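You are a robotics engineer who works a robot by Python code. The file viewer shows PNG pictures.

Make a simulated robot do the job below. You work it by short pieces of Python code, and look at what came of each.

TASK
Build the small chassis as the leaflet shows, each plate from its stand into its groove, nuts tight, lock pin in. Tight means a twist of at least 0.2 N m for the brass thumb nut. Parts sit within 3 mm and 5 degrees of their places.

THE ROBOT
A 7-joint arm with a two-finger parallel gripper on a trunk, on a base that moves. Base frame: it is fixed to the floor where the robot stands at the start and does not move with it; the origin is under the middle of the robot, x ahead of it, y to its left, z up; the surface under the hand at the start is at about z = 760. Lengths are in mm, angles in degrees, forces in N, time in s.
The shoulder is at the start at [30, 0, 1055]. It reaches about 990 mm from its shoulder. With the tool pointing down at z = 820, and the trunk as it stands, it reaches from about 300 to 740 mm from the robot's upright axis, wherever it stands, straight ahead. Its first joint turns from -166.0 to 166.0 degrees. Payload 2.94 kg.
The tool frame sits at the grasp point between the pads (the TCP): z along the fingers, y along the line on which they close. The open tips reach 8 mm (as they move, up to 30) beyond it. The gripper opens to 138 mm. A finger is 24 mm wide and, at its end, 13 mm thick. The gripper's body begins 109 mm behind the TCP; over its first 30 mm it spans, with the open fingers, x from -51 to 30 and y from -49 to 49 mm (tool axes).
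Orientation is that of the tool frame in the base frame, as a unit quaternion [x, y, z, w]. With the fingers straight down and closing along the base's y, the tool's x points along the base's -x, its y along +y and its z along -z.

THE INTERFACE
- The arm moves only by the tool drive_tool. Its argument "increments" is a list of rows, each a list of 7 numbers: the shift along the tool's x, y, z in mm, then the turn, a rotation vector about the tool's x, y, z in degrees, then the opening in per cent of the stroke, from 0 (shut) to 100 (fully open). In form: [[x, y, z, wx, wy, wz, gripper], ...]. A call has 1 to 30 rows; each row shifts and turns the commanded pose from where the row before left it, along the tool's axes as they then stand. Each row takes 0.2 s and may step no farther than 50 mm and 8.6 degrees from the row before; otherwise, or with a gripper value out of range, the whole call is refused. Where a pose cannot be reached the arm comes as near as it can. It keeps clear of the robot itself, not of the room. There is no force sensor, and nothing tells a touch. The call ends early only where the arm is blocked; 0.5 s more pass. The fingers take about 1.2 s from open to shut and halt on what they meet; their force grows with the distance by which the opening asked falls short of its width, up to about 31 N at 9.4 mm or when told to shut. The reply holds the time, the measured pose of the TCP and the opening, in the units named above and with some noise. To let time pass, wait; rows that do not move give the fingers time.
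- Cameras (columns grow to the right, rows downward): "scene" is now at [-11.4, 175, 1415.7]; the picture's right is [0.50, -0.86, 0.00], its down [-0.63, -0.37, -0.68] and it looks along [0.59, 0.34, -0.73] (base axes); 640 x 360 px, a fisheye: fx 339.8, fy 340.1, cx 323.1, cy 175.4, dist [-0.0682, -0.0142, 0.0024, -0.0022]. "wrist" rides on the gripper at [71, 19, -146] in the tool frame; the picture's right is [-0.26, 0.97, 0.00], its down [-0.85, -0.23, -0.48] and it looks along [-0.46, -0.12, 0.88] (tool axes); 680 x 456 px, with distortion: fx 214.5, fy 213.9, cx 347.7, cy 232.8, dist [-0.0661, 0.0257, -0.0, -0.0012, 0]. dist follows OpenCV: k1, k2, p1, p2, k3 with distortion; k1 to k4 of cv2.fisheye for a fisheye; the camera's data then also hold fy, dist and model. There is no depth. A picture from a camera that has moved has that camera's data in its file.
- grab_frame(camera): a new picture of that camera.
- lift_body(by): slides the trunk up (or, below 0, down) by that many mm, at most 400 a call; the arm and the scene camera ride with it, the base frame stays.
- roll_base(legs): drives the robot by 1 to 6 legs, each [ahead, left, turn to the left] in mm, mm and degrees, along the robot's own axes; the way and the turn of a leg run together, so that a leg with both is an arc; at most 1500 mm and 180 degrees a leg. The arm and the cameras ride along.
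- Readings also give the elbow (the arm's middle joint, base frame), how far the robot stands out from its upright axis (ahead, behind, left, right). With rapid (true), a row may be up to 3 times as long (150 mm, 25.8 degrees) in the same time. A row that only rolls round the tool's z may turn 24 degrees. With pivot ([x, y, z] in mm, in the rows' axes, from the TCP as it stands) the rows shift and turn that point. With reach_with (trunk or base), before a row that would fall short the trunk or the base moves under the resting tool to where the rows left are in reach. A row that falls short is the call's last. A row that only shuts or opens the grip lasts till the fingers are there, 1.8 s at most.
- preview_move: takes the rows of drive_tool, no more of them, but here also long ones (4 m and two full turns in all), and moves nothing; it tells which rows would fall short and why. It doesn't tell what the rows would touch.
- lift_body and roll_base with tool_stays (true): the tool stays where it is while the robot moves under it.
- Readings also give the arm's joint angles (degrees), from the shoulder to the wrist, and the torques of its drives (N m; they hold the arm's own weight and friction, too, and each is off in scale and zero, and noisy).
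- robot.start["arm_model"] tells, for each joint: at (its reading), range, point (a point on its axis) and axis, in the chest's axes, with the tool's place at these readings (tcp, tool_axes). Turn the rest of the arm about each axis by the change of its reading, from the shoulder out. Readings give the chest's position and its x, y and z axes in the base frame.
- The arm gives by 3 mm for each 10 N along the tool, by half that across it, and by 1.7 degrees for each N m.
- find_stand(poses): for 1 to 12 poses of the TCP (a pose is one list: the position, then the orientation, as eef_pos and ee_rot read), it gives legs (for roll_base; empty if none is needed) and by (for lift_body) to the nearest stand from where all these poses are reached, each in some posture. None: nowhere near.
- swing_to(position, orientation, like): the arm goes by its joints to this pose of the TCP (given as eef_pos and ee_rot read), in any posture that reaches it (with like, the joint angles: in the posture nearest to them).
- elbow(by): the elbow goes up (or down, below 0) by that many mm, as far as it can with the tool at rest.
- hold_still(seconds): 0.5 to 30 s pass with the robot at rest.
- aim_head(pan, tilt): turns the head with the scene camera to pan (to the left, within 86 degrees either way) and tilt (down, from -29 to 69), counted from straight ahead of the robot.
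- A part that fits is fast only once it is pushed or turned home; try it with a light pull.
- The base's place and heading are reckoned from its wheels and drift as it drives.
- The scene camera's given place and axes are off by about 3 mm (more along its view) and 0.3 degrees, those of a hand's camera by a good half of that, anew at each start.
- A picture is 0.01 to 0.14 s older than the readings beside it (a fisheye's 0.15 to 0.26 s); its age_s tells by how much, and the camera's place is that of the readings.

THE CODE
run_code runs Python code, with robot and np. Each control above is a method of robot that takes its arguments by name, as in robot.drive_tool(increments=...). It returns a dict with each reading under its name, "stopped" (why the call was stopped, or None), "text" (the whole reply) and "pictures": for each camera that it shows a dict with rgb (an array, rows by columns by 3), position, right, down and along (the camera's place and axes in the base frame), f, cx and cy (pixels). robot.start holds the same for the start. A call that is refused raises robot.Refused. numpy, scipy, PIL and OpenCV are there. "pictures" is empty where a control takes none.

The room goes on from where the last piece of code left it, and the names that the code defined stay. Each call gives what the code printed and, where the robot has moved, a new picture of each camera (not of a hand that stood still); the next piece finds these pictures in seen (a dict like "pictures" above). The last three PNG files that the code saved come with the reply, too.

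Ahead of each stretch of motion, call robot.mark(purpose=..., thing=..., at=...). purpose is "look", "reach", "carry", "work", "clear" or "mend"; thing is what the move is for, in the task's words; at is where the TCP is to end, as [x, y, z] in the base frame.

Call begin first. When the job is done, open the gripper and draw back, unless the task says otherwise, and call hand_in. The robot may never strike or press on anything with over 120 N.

Request:
begin()

```text
The code runs in /workdir/runs/start0.
t: 0.0
eef_pos: [317.1, 295.0, 1009.8]
ee_rot: [0.0, 1.0, 0.0, 0.001]
finger_gap: 138.1
joint angles: [-31.0, 8.0, 16.3, 108.7, -2.5, 63.6, 48.2]
joint torques: [0.14, -11.25, -0.03, -7.35, 0.02, 0.04, -0.04]
elbow: [95.0, 49.5, 1406.1]
trunk travel left (down, up): [-275.0, 179.0]
robot x, y, heading: [2.7, 1.0, -0.2]
stands out: [367.0, 283.0, 388.0, 283.0]
chest position: [-0.0, 0.3, 1055.0]
chest axes: [[1.0, 0.0, 0.0], [0.0, 1.0, 0.0], [0.0, 0.0, 1.0]]
head pan, tilt: [30.3, 47.2]
at 0 s; pictures: scene, wrist
```

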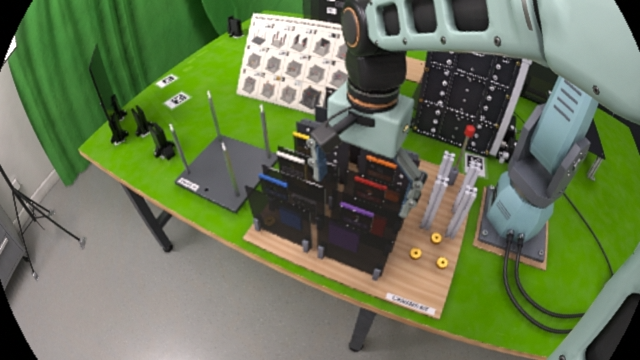

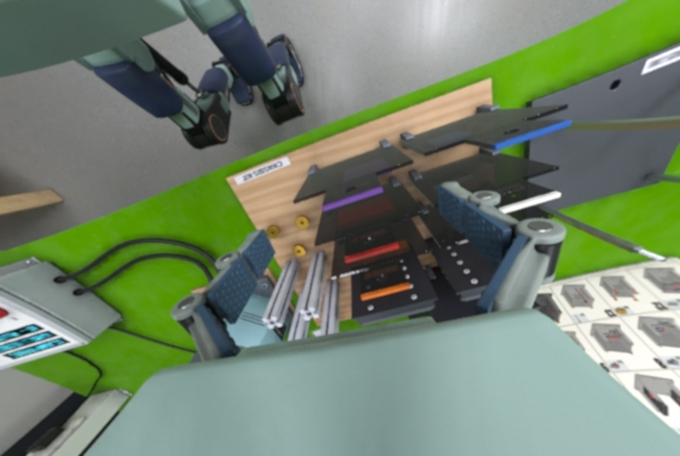

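```python
import cv2, json
from PIL import Image
print(robot.start.keys())
print(robot.start['text'])
print(robot.start['arm_model'])
for k,v in robot.start['pictures'].items():
    print(k,{a:(b if a!='rgb' else b.shape) for a,b in v.items()})
def up(img,box,s,name):
    x0,y0,x1,y1=box
    c=img[y0:y1,x0:x1]
    c=cv2.resize(c,None,fx=s,fy=s,interpolation=cv2.INTER_CUBIC)
    Image.fromarray(c).save(name)
    return c
sc=robot.start['pictures']['scene']['rgb']
up(sc,(220,0,380,120),7,'a.png')
up(sc,(150,70,500,330),4,'b.png')
up(robot.start['pictures']['wrist']['rgb'],(200,40,680,456),3,'c.png')
```

```text
dict_keys(['stopped', 'text', 't', 'eef_pos', 'ee_rot', 'finger_gap', 'joint angles', 'joint torques', 'elbow', 'trunk travel left (down, up)', 'robot x, y, heading', 'stands out', 'chest position', 'chest axes', 'head pan, tilt', 'pictures', 'arm_model'])
t: 0.0
eef_pos: [317.1, 295.0, 1009.8]
ee_rot: [0.0, 1.0, 0.0, 0.001]
finger_gap: 138.1
joint angles: [-31.0, 8.0, 16.3, 108.7, -2.5, 63.6, 48.2]
joint torques: [0.14, -11.25, -0.03, -7.35, 0.02, 0.04, -0.04]
elbow: [95.0, 49.5, 1406.1]
trunk travel left (down, up): [-275.0, 179.0]
robot x, y, heading: [2.7, 1.0, -0.2]
stands out: [367.0, 283.0, 388.0, 283.0]
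chest position: [-0.0, 0.3, 1055.0]
chest axes: [[1.0, 0.0, 0.0], [0.0, 1.0, 0.0], [0.0, 0.0, 1.0]]
head pan, tilt: [30.3, 47.2]
{'at': [-30.98, 8.05, 16.29, 108.72, -2.48, 63.56, 48.21], 'range': [[-164.0, 164.0], [-84.0, 118.0], [-147.0, 147.0], [2.0, 147.0], [-164.0, 164.0], [-115.0, 115.0], [-172.0, 172.0]], 'point': [[30.0, 0.0, -140.0], [30.0, 0.0, 0.0], [43.0, 7.8, 106.9], [96.2, 50.9, 351.9], [174.2, 136.1, 332.6], [316.2, 295.0, 226.7], [316.1, 295.1, 156.7]], 'axis': [[0.0, 0.0, -1.0], [-0.5147, 0.8573, 0.0], [0.1201, 0.0721, 0.9901], [-0.7322, 0.68, 0.0393], [0.5964, 0.668, -0.4451], [-0.7457, 0.6662, 0.0006], [-0.0002, 0.0006, -1.0]], 'slides': [False, False, False, False, False, False, False], 'tcp': [316.1, 295.2, -45.3], 'tool_axes': [[-1.0, -0.0001, 0.0002], [-0.0001, 1.0, 0.0006], [-0.0002, 0.0006, -1.0]]}
scene {'position': array([ -11.4,  175. , 1415.7]), 'right': array([ 0.5042, -0.8636,  0.    ]), 'down': array([-0.6333, -0.3698, -0.6798]), 'along': array([ 0.5871,  0.3428, -0.7334]), 'f': 339.8, 'cx': 323.1, 'cy': 175.4, 'fy': 340.1, 'dist': array([-0.0682, -0.0142,  0.0024, -0.0022]), 'model': 'fisheye', 'age_s': 0.241, 'rgb': (360, 640, 3)}
wrist {'position': array([ 245.1,  312.7, 1155.4]), 'right': array([ 2.625e-01,  9.649e-01, -5.000e-04]), 'down': array([ 0.849 , -0.2308,  0.4753]), 'along': array([ 0.4585, -0.1252, -0.8798]), 'f': 214.5, 'cx': 347.7, 'cy': 232.8, 'fy': 213.9, 'dist': array([-0.0661,  0.0257, -0.    , -0.0012,  0.    ]), 'model': 'radial', 'age_s': 0.046, 'rgb': (456, 680, 3)}
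at 0 s; pictures: a.png, b.png, c.png
```

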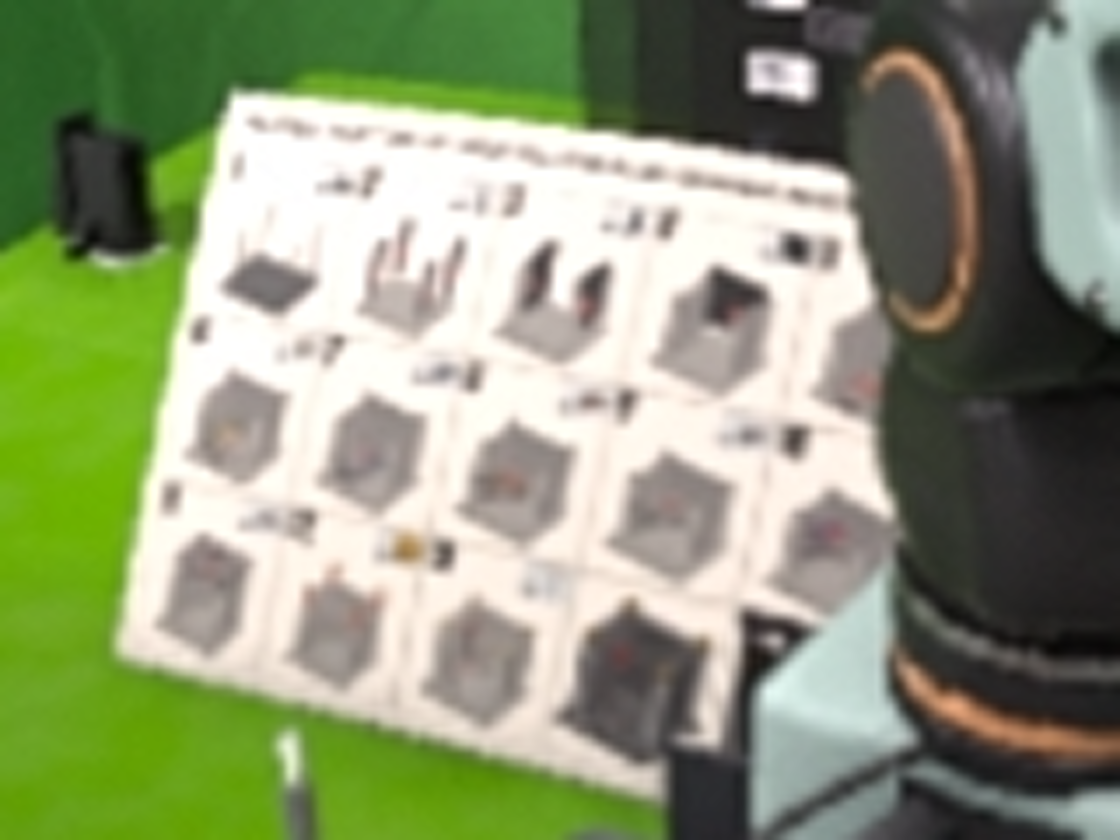

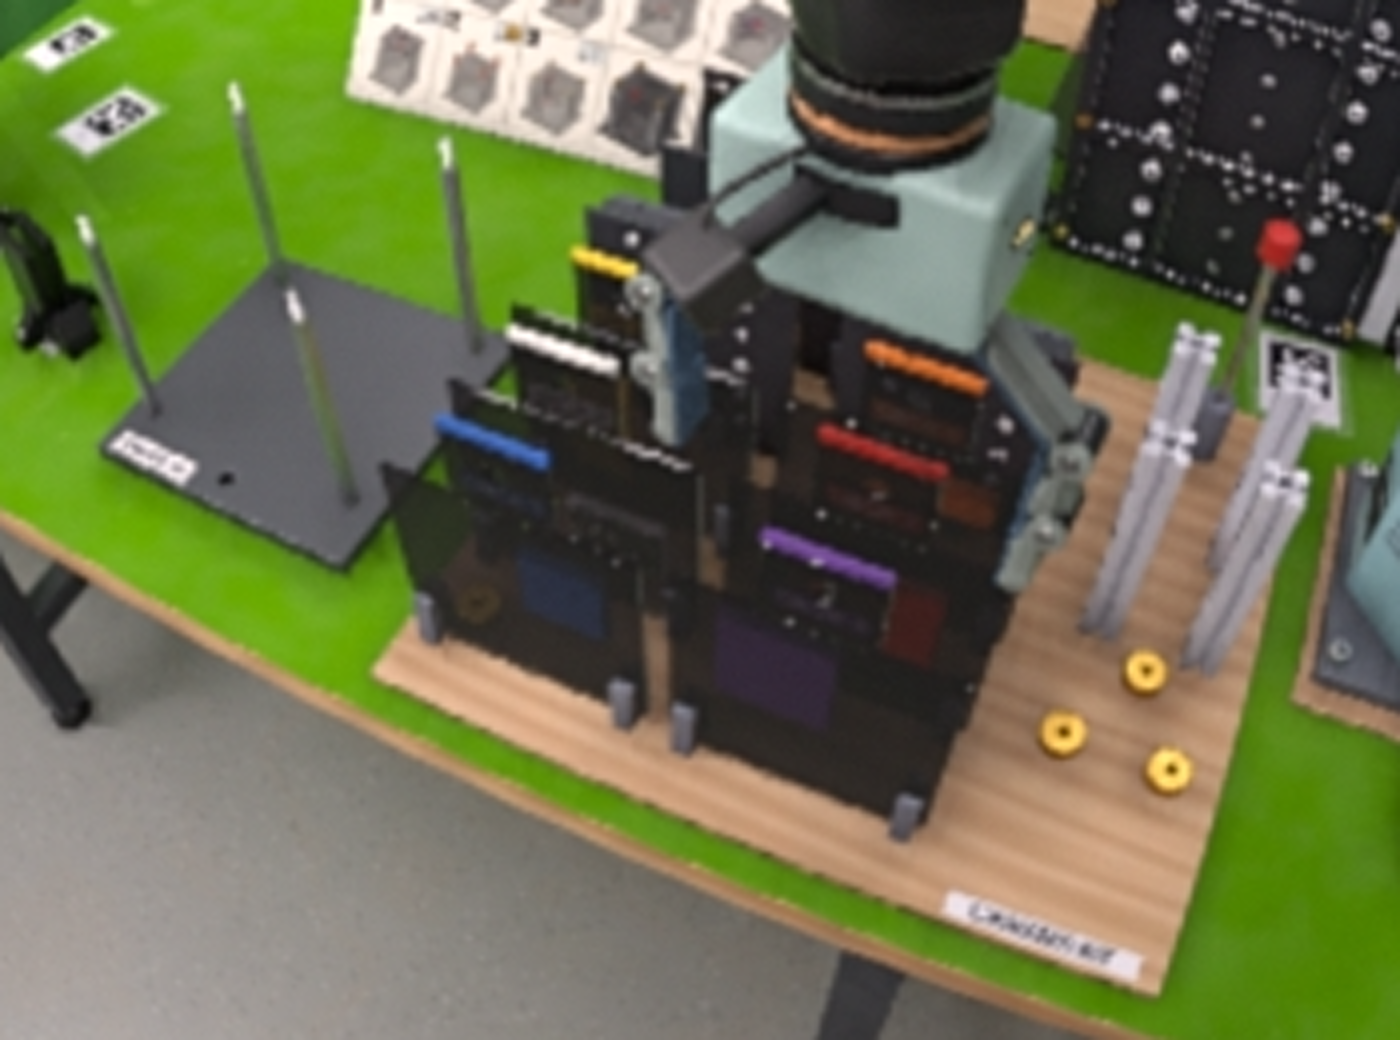

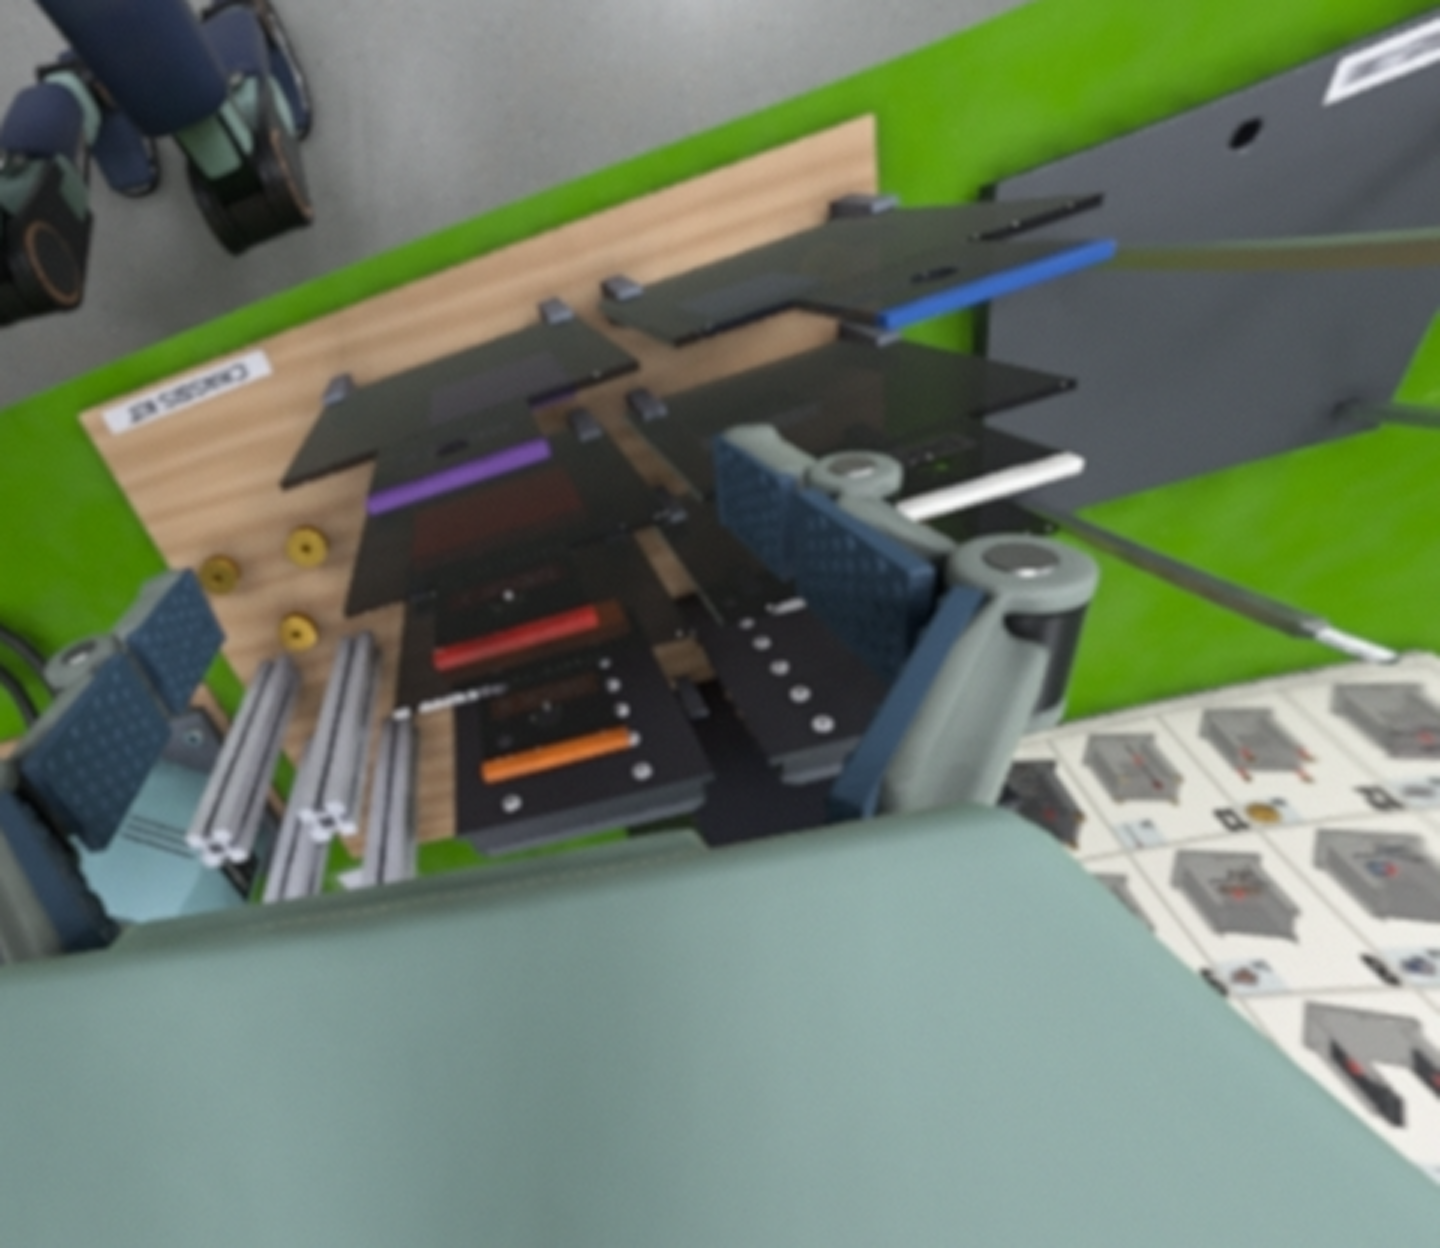

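```python
from scipy.spatial.transform import Rotation as Rot
np.set_printoptions(precision=2,suppress=True,linewidth=160)
def Kof(p): return np.array([[p['f'],0,p['cx']],[0,p.get('fy',p['f']),p['cy']],[0,0,1.]])
def Rof(p):
    M=np.array([p['right'],p['down'],p['along']],float)
    U,_,Vt=np.linalg.svd(M); return U@Vt
def proj(p,X):
    X=np.asarray(X,float); sh=X.shape[:-1]
    Xc=(X.reshape(-1,3)-p['position'])@Rof(p).T
    d=p['dist']
    if p['model']=='fisheye':
        r=np.hypot(Xc[:,0],Xc[:,1]); th=np.arctan2(r,Xc[:,2])
        td=th*(1+d[0]*th**2+d[1]*th**4+d[2]*th**6+d[3]*th**8)
        s=td/np.maximum(r,1e-9); x=Xc[:,0]*s; y=Xc[:,1]*s
    else:
        z=np.where(Xc[:,2]>1e-3,Xc[:,2],1e-3)
        a=Xc[:,0]/z; b=Xc[:,1]/z; r2=a*a+b*b
        k=1+d[0]*r2+d[1]*r2**2+d[4]*r2**3
        x=a*k+2*d[2]*a*b+d[3]*(r2+2*a*a); y=b*k+d[2]*(r2+2*b*b)+2*d[3]*a*b
    return np.stack([p['f']*x+p['cx'],p['fy']*y+p['cy']],-1).reshape(sh+(2,))
def ray(p,uv):
    uv=np.asarray(uv,float); sh=uv.shape[:-1]; uv=uv.reshape(-1,2)
    x=(uv[:,0]-p['cx'])/p['f']; y=(uv[:,1]-p['cy'])/p['fy']; d=p['dist']
    if p['model']=='fisheye':
        td=np.hypot(x,y); th=td.copy()
        for i in range(30): th=td/(1+d[0]*th**2+d[1]*th**4+d[2]*th**6+d[3]*th**8)
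        s=np.sin(th)/np.maximum(td,1e-9); v=np.stack([x*s,y*s,np.cos(th)],-1)
    else:
        a=x.copy(); b=y.copy()
        for i in range(60):
            r2=a*a+b*b; k=1+d[0]*r2+d[1]*r2**2+d[4]*r2**3
            a=0.5*a+0.5*(x-2*d[2]*a*b-d[3]*(r2+2*a*a))/k; b=0.5*b+0.5*(y-d[2]*(r2+2*b*b)-2*d[3]*a*b)/k
        v=np.stack([a,b,np.ones_like(a)],-1); v/=np.linalg.norm(v,axis=1,keepdims=True)
    return (v@Rof(p)).reshape(sh+(3,))
def onz(p,uv,z):
    v=ray(p,uv); t=(z-p['position'][2])/v[...,2]
    return p['position']+v*t[...,None]
def onplane(p,uv,P0,n):
    v=ray(p,uv); n=np.asarray(n,float); t=((np.asarray(P0)-p['position'])@n)/(v@n)
    return p['position']+v*np.asarray(t)[...,None]
def tri(obs):
    A=np.zeros((3,3)); b=np.zeros(3)
    for p,uv in obs:
        v=ray(p,uv); M=np.eye(3)-np.outer(v,v); A+=M; b+=M@p['position']
    X=np.linalg.solve(A,b)
    return X,[np.round(proj(p,X)-uv,1) for p,uv in obs]
def grab(cam,n=6):
    ims=[];ps=[]
    for i in range(n):
        r=robot.grab_frame(camera=cam); p=r['pictures'][cam]; ims.append(p['rgb'].astype(np.float32)); ps.append(p)
    q=dict(ps[-1]); q['f32']=np.mean(ims,0); q['rgb']=np.clip(q['f32']+.5,0,255).astype(np.uint8)
    for k in ['position','right','down','along']: q[k]=np.mean([p[k] for p in ps],0)
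    q['last']=r
    return q
r=robot.grab_frame(camera='scene'); print(r.keys(), r['text'])
S0=grab('scene',8); W0=grab('wrist',8)
print(S0['position'],W0['position'])
def show(p,box,s,name,gamma=1.0,grid=10,pts=None,lines=None):
    img=p['f32'] if 'f32' in p else p['rgb'].astype(np.float32)
    x0,y0,x1,y1=box
    c=img[y0:y1,x0:x1]
    c=cv2.resize(c,None,fx=s,fy=s,interpolation=cv2.INTER_CUBIC)
    c=(255*(np.clip(c,0,255)/255)**gamma).astype(np.uint8).copy()
    T=lambda u,v:(int(round((u-x0+.5)*s-.5)),int(round((v-y0+.5)*s-.5)))
    if grid:
        for u in range((x0//grid+1)*grid,x1,grid):
            a=T(u,y0)[0]; cv2.line(c,(a,0),(a,8),(255,255,0),1); cv2.putText(c,str(u),(a-12,20),cv2.FONT_HERSHEY_SIMPLEX,.38,(255,255,0),1)
        for v in range((y0//grid+1)*grid,y1,grid):
            a=T(x0,v)[1]; cv2.line(c,(0,a),(8,a),(255,255,0),1); cv2.putText(c,str(v),(10,a+4),cv2.FONT_HERSHEY_SIMPLEX,.38,(255,255,0),1)
    if pts is not None:
        for u,v in np.asarray(pts).reshape(-1,2): cv2.drawMarker(c,T(u,v),(255,0,255),cv2.MARKER_CROSS,9,1)
    if lines is not None:
        for L in lines:
            L=np.asarray(L)
            for a,b in zip(L[:-1],L[1:]): cv2.line(c,T(*a),T(*b),(0,255,255),1,cv2.LINE_AA)
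    Image.fromarray(c).save(name)
show(S0,(160,80,330,240),7,'a.png',0.7)
show(S0,(280,110,500,330),6,'b.png',0.6)
show(W0,(220,60,600,340),4,'c.png',0.6,20)
```

```text
dict_keys(['stopped', 'text', 'taken', 'pictures']) taken
[ -11.4  175.  1415.7] [ 245.1  312.7 1155.4]
at 0 s; pictures: a.png, b.png, c.png
```

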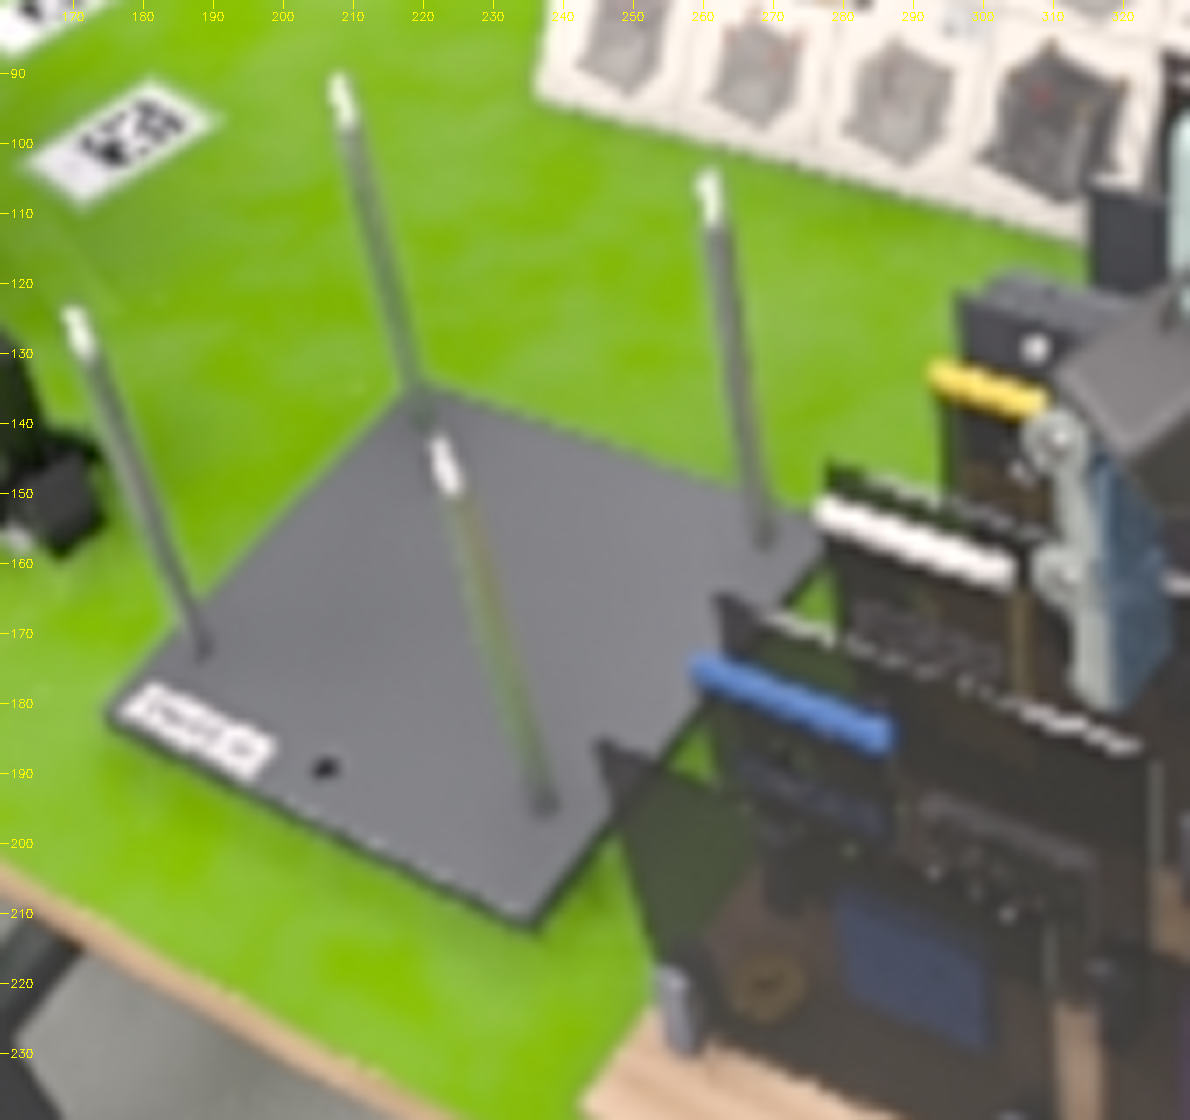

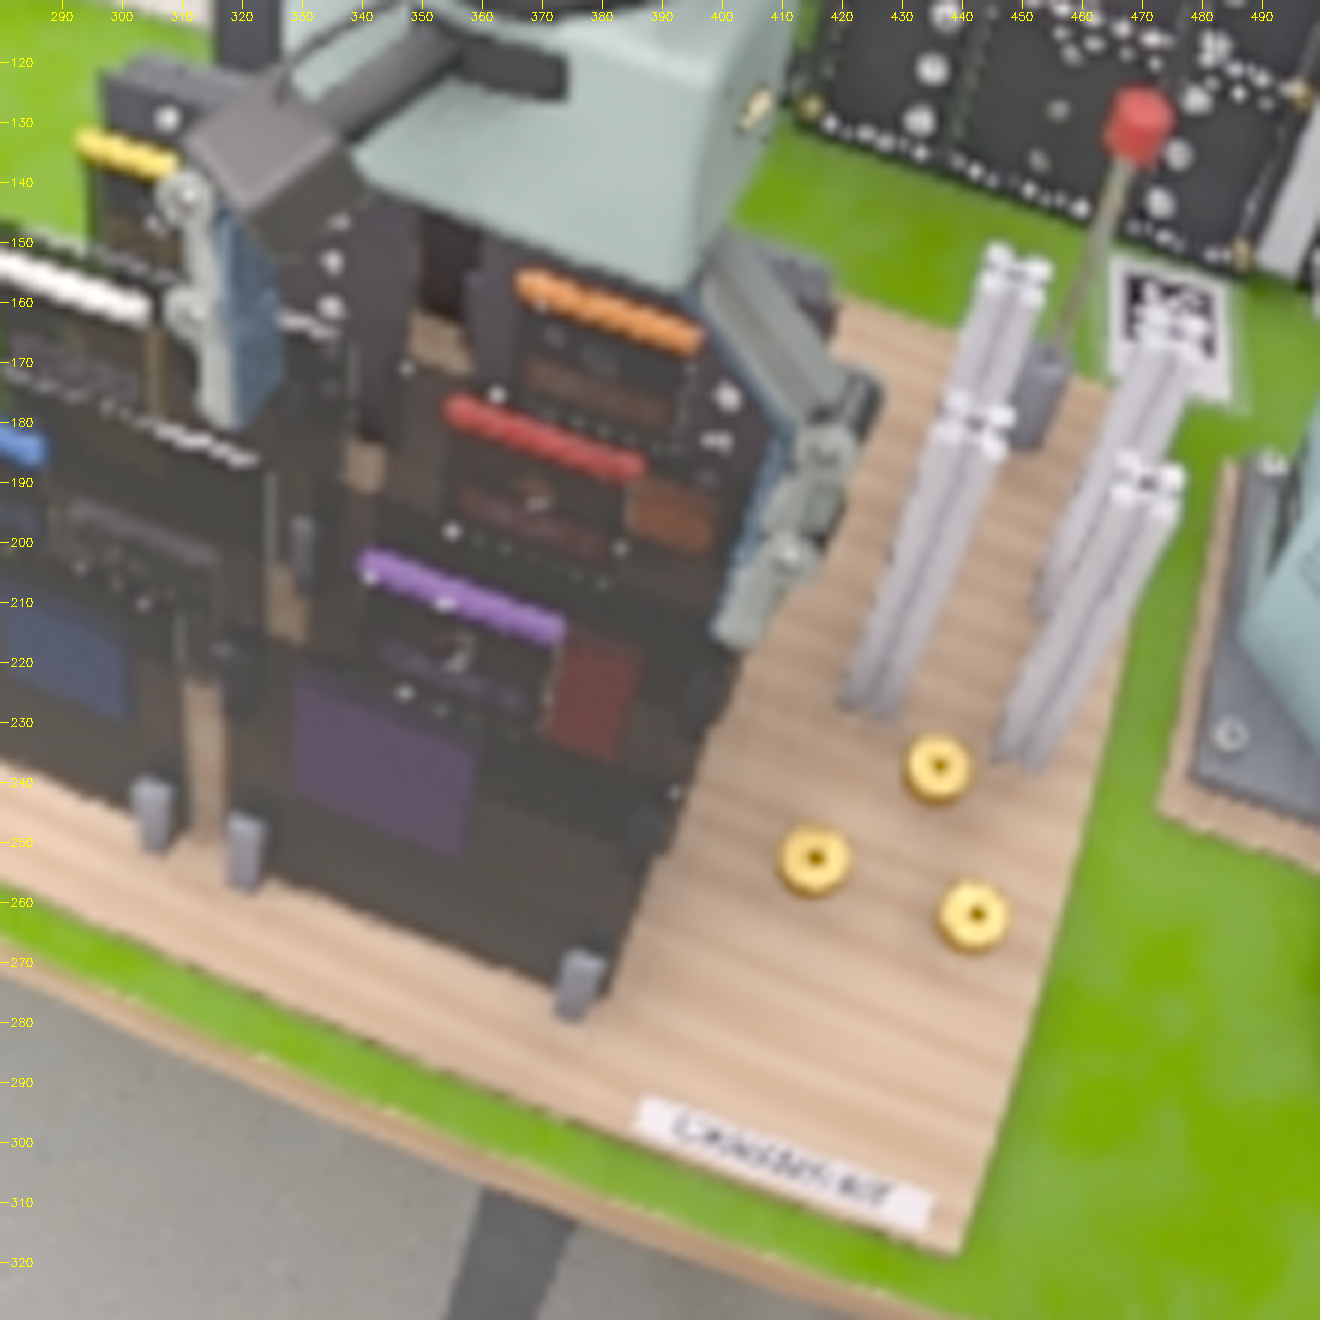

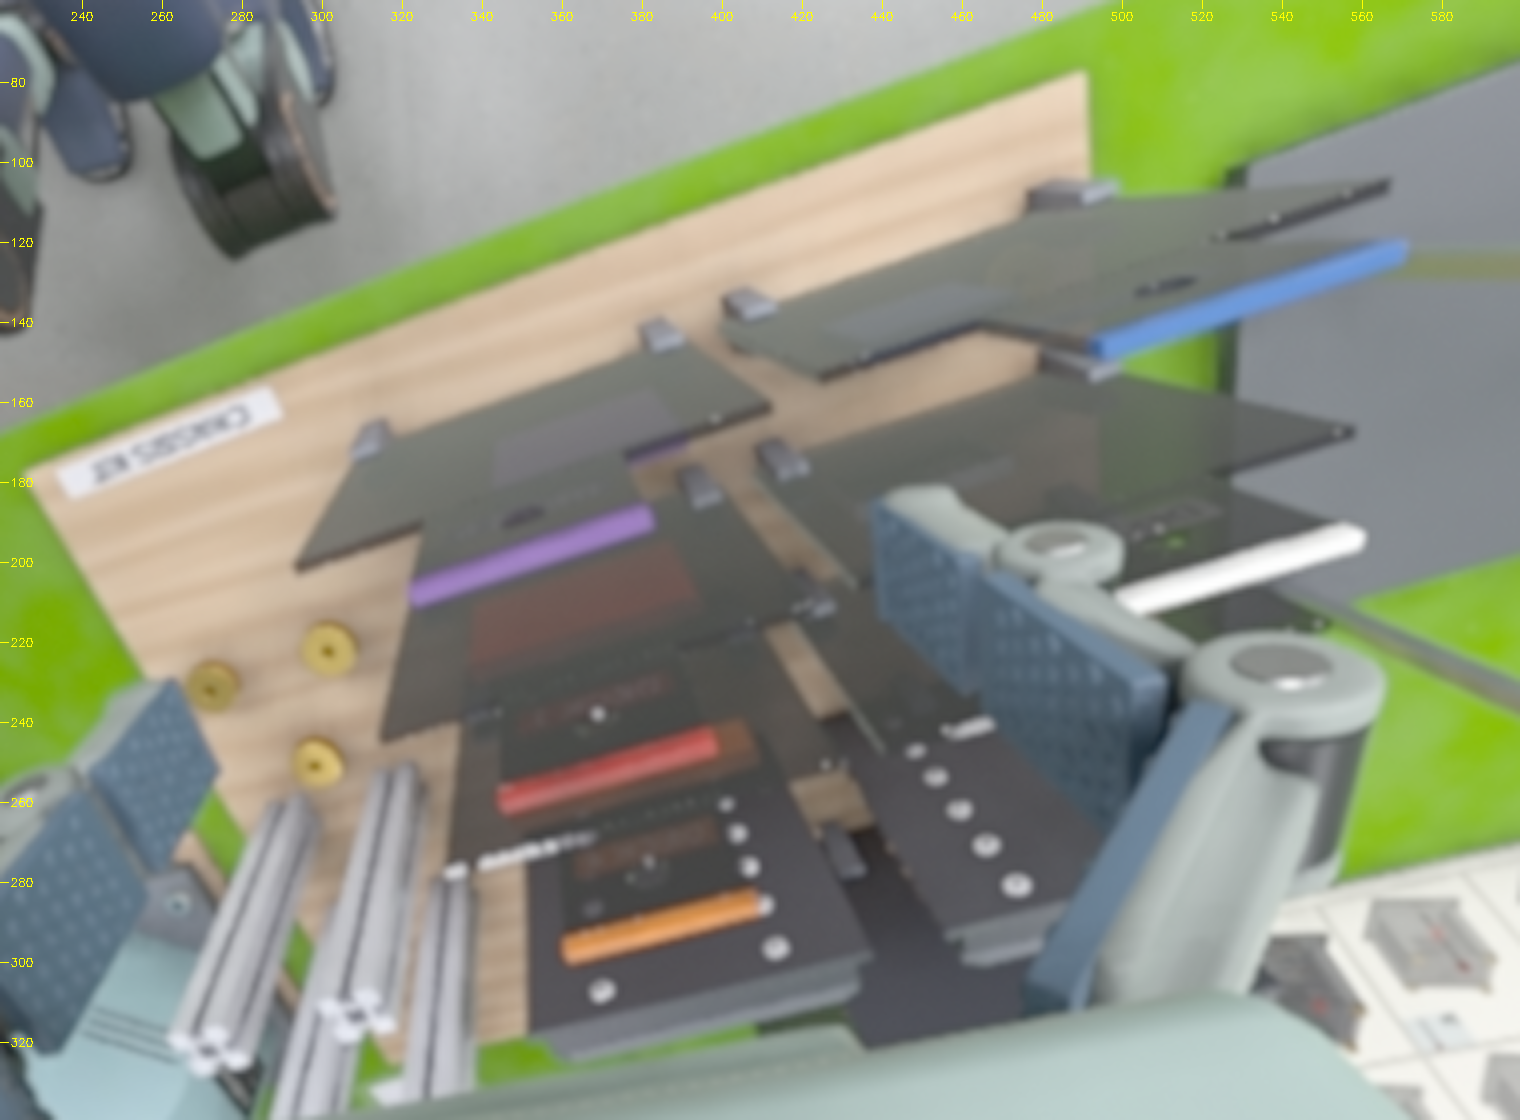

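```python
def T2(n,a,b):
    X,e=tri([(S0,a),(W0,b)]); print(n,X,e); return X
T2('nutA',(415.5,252.5),(301.5,222));T2('nutB',(436,237),(298.3,250.5));T2('nutC',(442.3,262),(272.3,231.8))
T2('boardFR',(439.5,319),(226,177));T2('boardFL',(242.5,237),(491,77))
T2('post1',(442.3,180.5),(308.5,313.5));T2('post2',(470.5,190),(271.5,322))
T2('purpleL',(339.5,203),(382.5,188));T2('purpleR',(373.5,214),(322,209))
T2('redL',(354,177),(398.5,244));T2('redR',(386.5,187),(344.5,260))
T2('orangeL',(366,156),(409,284));T2('orangeR',(396.5,166),(360.5,297.5))
T2('blueL',(258.5,174.5),(571,121));T2('blueR',(287,184),(493,147))
T2('whiteL',(276.5,152),(561,193))
T2('hole',(206,189.2),(614.5,84))
T2('baseFR',(235.5,211),(531,101))
T2('rod BR tip',(261,104.5),(664,259))
for n,uv in dict(FL=(188.5,173),FR=(237.3,195),BL=(220,140),BR=(269,157)).items(): print(n,onz(S0,uv,760))
for uv in [(236.5,93.5),(315,114)]: print(onz(S0,uv,750))
show(S0,(0,0,640,360),2,'a.png',0.8,40)
show(W0,(500,0,680,456),3,'b.png',1,20)
```

```text
nutA [392.51 180.8  788.86] [array([-0.8,  0.6]), array([-0.3,  1. ])]
nutB [451.01 151.81 790.6 ] [array([-0.7,  0.8]), array([-0.2,  1.2])]
nutC [398.86 116.03 786.05] [array([-0.8,  0.7]), array([-0.3,  1.2])]
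boardFR [278.08  70.76 768.23] [array([-1.2,  0.7]), array([-0.6,  1.5])]
boardFL [243.9  535.05 776.06] [array([0.2, 0.2]), array([ 0.6, -0.1])]
post1 [483.05 186.54 931.3 ] [array([-0.3,  0.8]), array([0.2, 1.2])]
post2 [486.11 123.95 933.3 ] [array([-0.4,  1.2]), array([0.2, 1.7])]
purpleL [306.55 328.42 968.12] [array([ 0.2, -0. ]), array([ 0.3, -0.3])]
purpleR [312.2  269.13 969.31] [array([-0.5,  0.3]), array([-0.4,  0.9])]
redL [364.47 331.84 975.71] [array([-0.2,  0.1]), array([-0.2,  0.5])]
redR [374.98 273.48 969.9 ] [array([-0.8,  0.9]), array([-0.2,  2. ])]
orangeL [421.37 335.63 975.91] [array([-0.5,  1. ]), array([0.3, 1.8])]
orangeR [435.89 277.17 966.74] [array([-0.4,  1. ]), array([0.3, 1.6])]
blueL [292.51 490.53 963.17] [array([0. , 0.1]), array([0.3, 0. ])]
blueR [295.56 426.42 969.23] [array([0.6, 0.6]), array([ 2.1, -0.1])]
whiteL [357.22 495.48 964.09] [array([0.1, 0.4]), array([0.8, 0.4])]
hole [304.03 710.16 776.57] [array([0.2, 0.4]), array([1.2, 0. ])]
baseFR [291.53 594.54 779.46] [array([0.1, 0.1]), array([ 0.3, -0. ])]
rod BR tip [486.93 639.66 949.33] [array([-0.1,  0.2]), array([0.2, 0.4])]
FL [329.21 815.48 760.  ]
FR [343.44 636.93 760.  ]
BL [481.92 827.69 760.  ]
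BR [497.71 647.9  760.  ]
[715.29 968.1  750.  ]
[743.73 646.48 750.  ]
at 0 s; pictures: a.png, b.png
```

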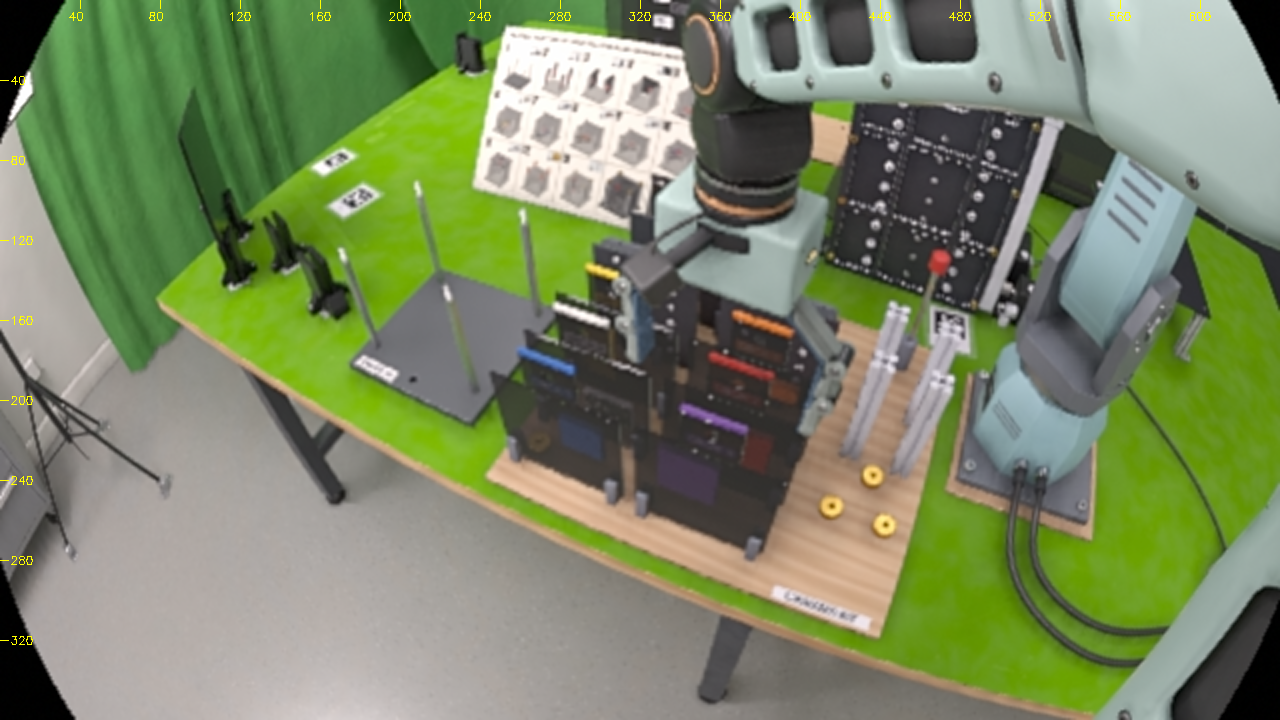

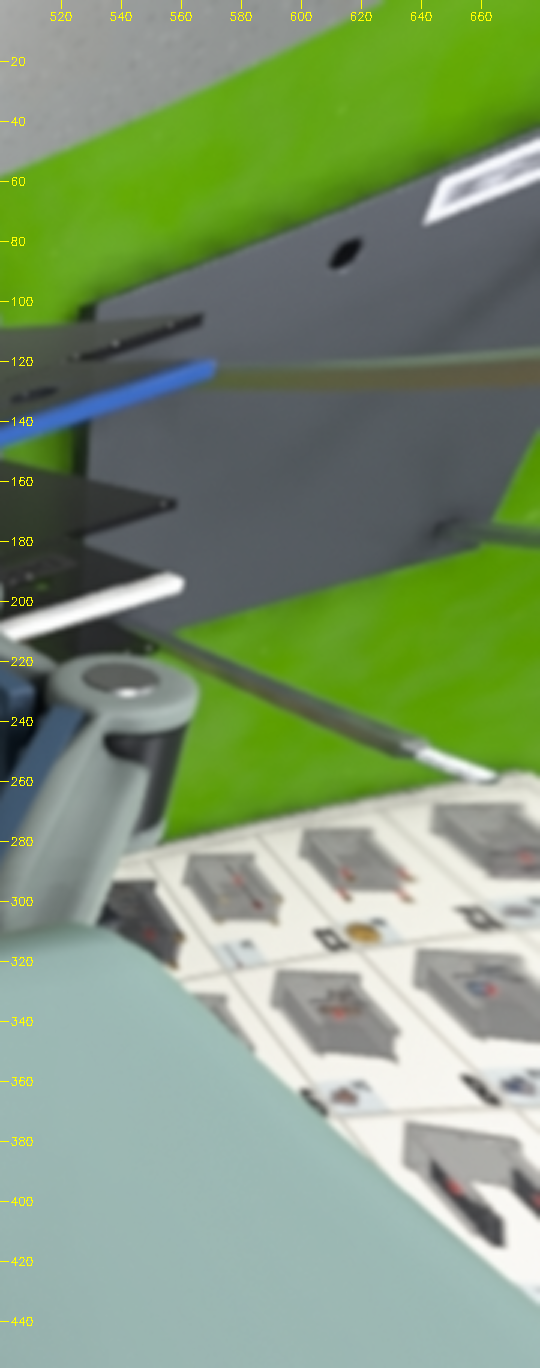

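```python
import time
for uv in [(356,348),(167,250)]: print('foot',onz(S0,uv,0))
for uv in [(372,312),(125,185)]: print('legtop',onz(S0,uv,0),onz(S0,uv,300))
for uv in [(80,151),(200,218),(400,318),(550,358)]: print('edge',onz(S0,uv,760))
for uv in [(276,122),(303,113),(185,142),(207,136)]: print('wheel',onz(W0,uv,60))
qd=[0,1,0,0]
def qyaw(a):  # tool down, turned by a about the base's z
    return (Rot.from_euler('z',a,degrees=True)*Rot.from_quat(qd)).as_quat()
poses=[[486,124,900]+qd,[548,128,1100]+qd,[400,116,790]+qd,[490,820,1120]+qd,[330,810,900]+qd,[295,460,950]+list(qyaw(90)),[295,460,1170]+list(qyaw(90)),[620,400,1150]+list(qyaw(90)),[490,730,1150]+list(qyaw(90))]
r=robot.find_stand(poses=[[float(x) for x in p] for p in poses]); print(r['text'])
```

```text
foot [341.75 221.8    0.  ]
foot [ 257.61 1270.5     0.  ]
legtop [525.89 240.64   0.  ] [412.03 226.73 300.  ]
legtop [ 404.47 1898.02    0.  ] [ 316.35 1532.9   300.  ]
edge [ 162.42 1329.32  760.  ]
edge [233.85 673.51 760.  ]
edge [251.14 147.17 760.  ]
edge [ 284.12 -252.64  760.  ]
wheel [167.23  -8.94  60.  ]
wheel [166.43 124.25  60.  ]
wheel [ 123.4  -473.28   60.  ]
wheel [ 130.06 -353.54   60.  ]
legs: [[0.0, 450.0, 0.0]]
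by: 100.0
at 0 s; pictures: scene, wrist
```

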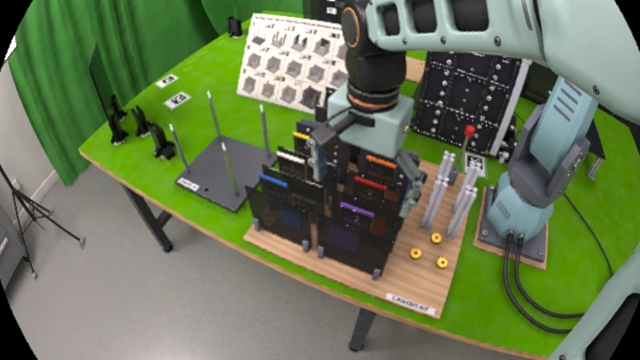

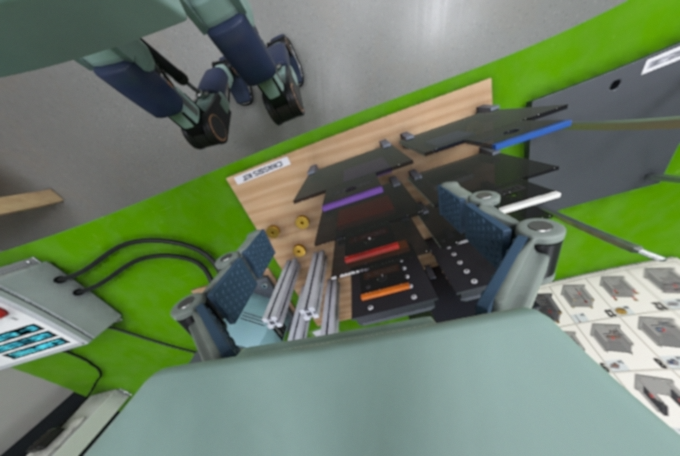

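```python
robot.mark(purpose='look',thing='leaflet and chassis base',at=[317,745,1110])
r=robot.lift_body(by=100); print(r['text'])
S1=grab('scene',6); W1=grab('wrist',6)
r=robot.roll_base(legs=[[0,450,0]]); print(r['text'])
S2=grab('scene',8); W2=grab('wrist',8)
show(W1,(180,40,680,400),3,'a.png',0.8,20)
show(W2,(0,0,680,456),2,'b.png',1,40)
show(S2,(0,0,640,360),2,'c.png',1,40)
```

```text
t: 1.8
eef_pos: [316.0, 294.9, 1109.1]
ee_rot: [0.0, 1.0, 0.0, 0.001]
finger_gap: 138.1
joint angles: [-31.3, 8.1, 16.1, 108.8, -2.5, 63.4, 48.3]
joint torques: [0.2, -11.65, 0.02, -7.44, 0.05, 0.1, -0.05]
elbow: [95.3, 53.2, 1508.9]
trunk travel left (down, up): [-375.0, 79.0]
robot x, y, heading: [2.7, 1.0, -0.2]
stands out: [367.0, 283.0, 389.0, 283.0]
chest position: [0.9, 0.3, 1155.5]
chest axes: [[1.0, 0.0, 0.0], [0.0, 1.0, 0.0], [0.0, 0.0, 1.0]]
head pan, tilt: [30.3, 47.2]
t: 6.3
eef_pos: [319.0, 741.6, 1108.9]
ee_rot: [0.002, 1.0, -0.001, -0.001]
finger_gap: 138.1
joint angles: [-31.2, 8.0, 16.1, 108.8, -2.5, 63.5, 48.2]
joint torques: [0.5, -11.76, -0.04, -7.02, 0.14, -0.05, -0.11]
elbow: [96.8, 498.3, 1506.6]
trunk travel left (down, up): [-375.0, 79.0]
robot x, y, heading: [1.2, 446.4, -0.3]
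stands out: [367.0, 283.0, 388.0, 283.0]
chest position: [0.7, 447.4, 1154.1]
chest axes: [[1.0, -0.005, 0.0], [0.005, 1.0, 0.0003], [0.0, -0.0003, 1.0]]
head pan, tilt: [30.3, 47.2]
at 6 s; pictures: scene, wrist, a.png, b.png, c.png
```

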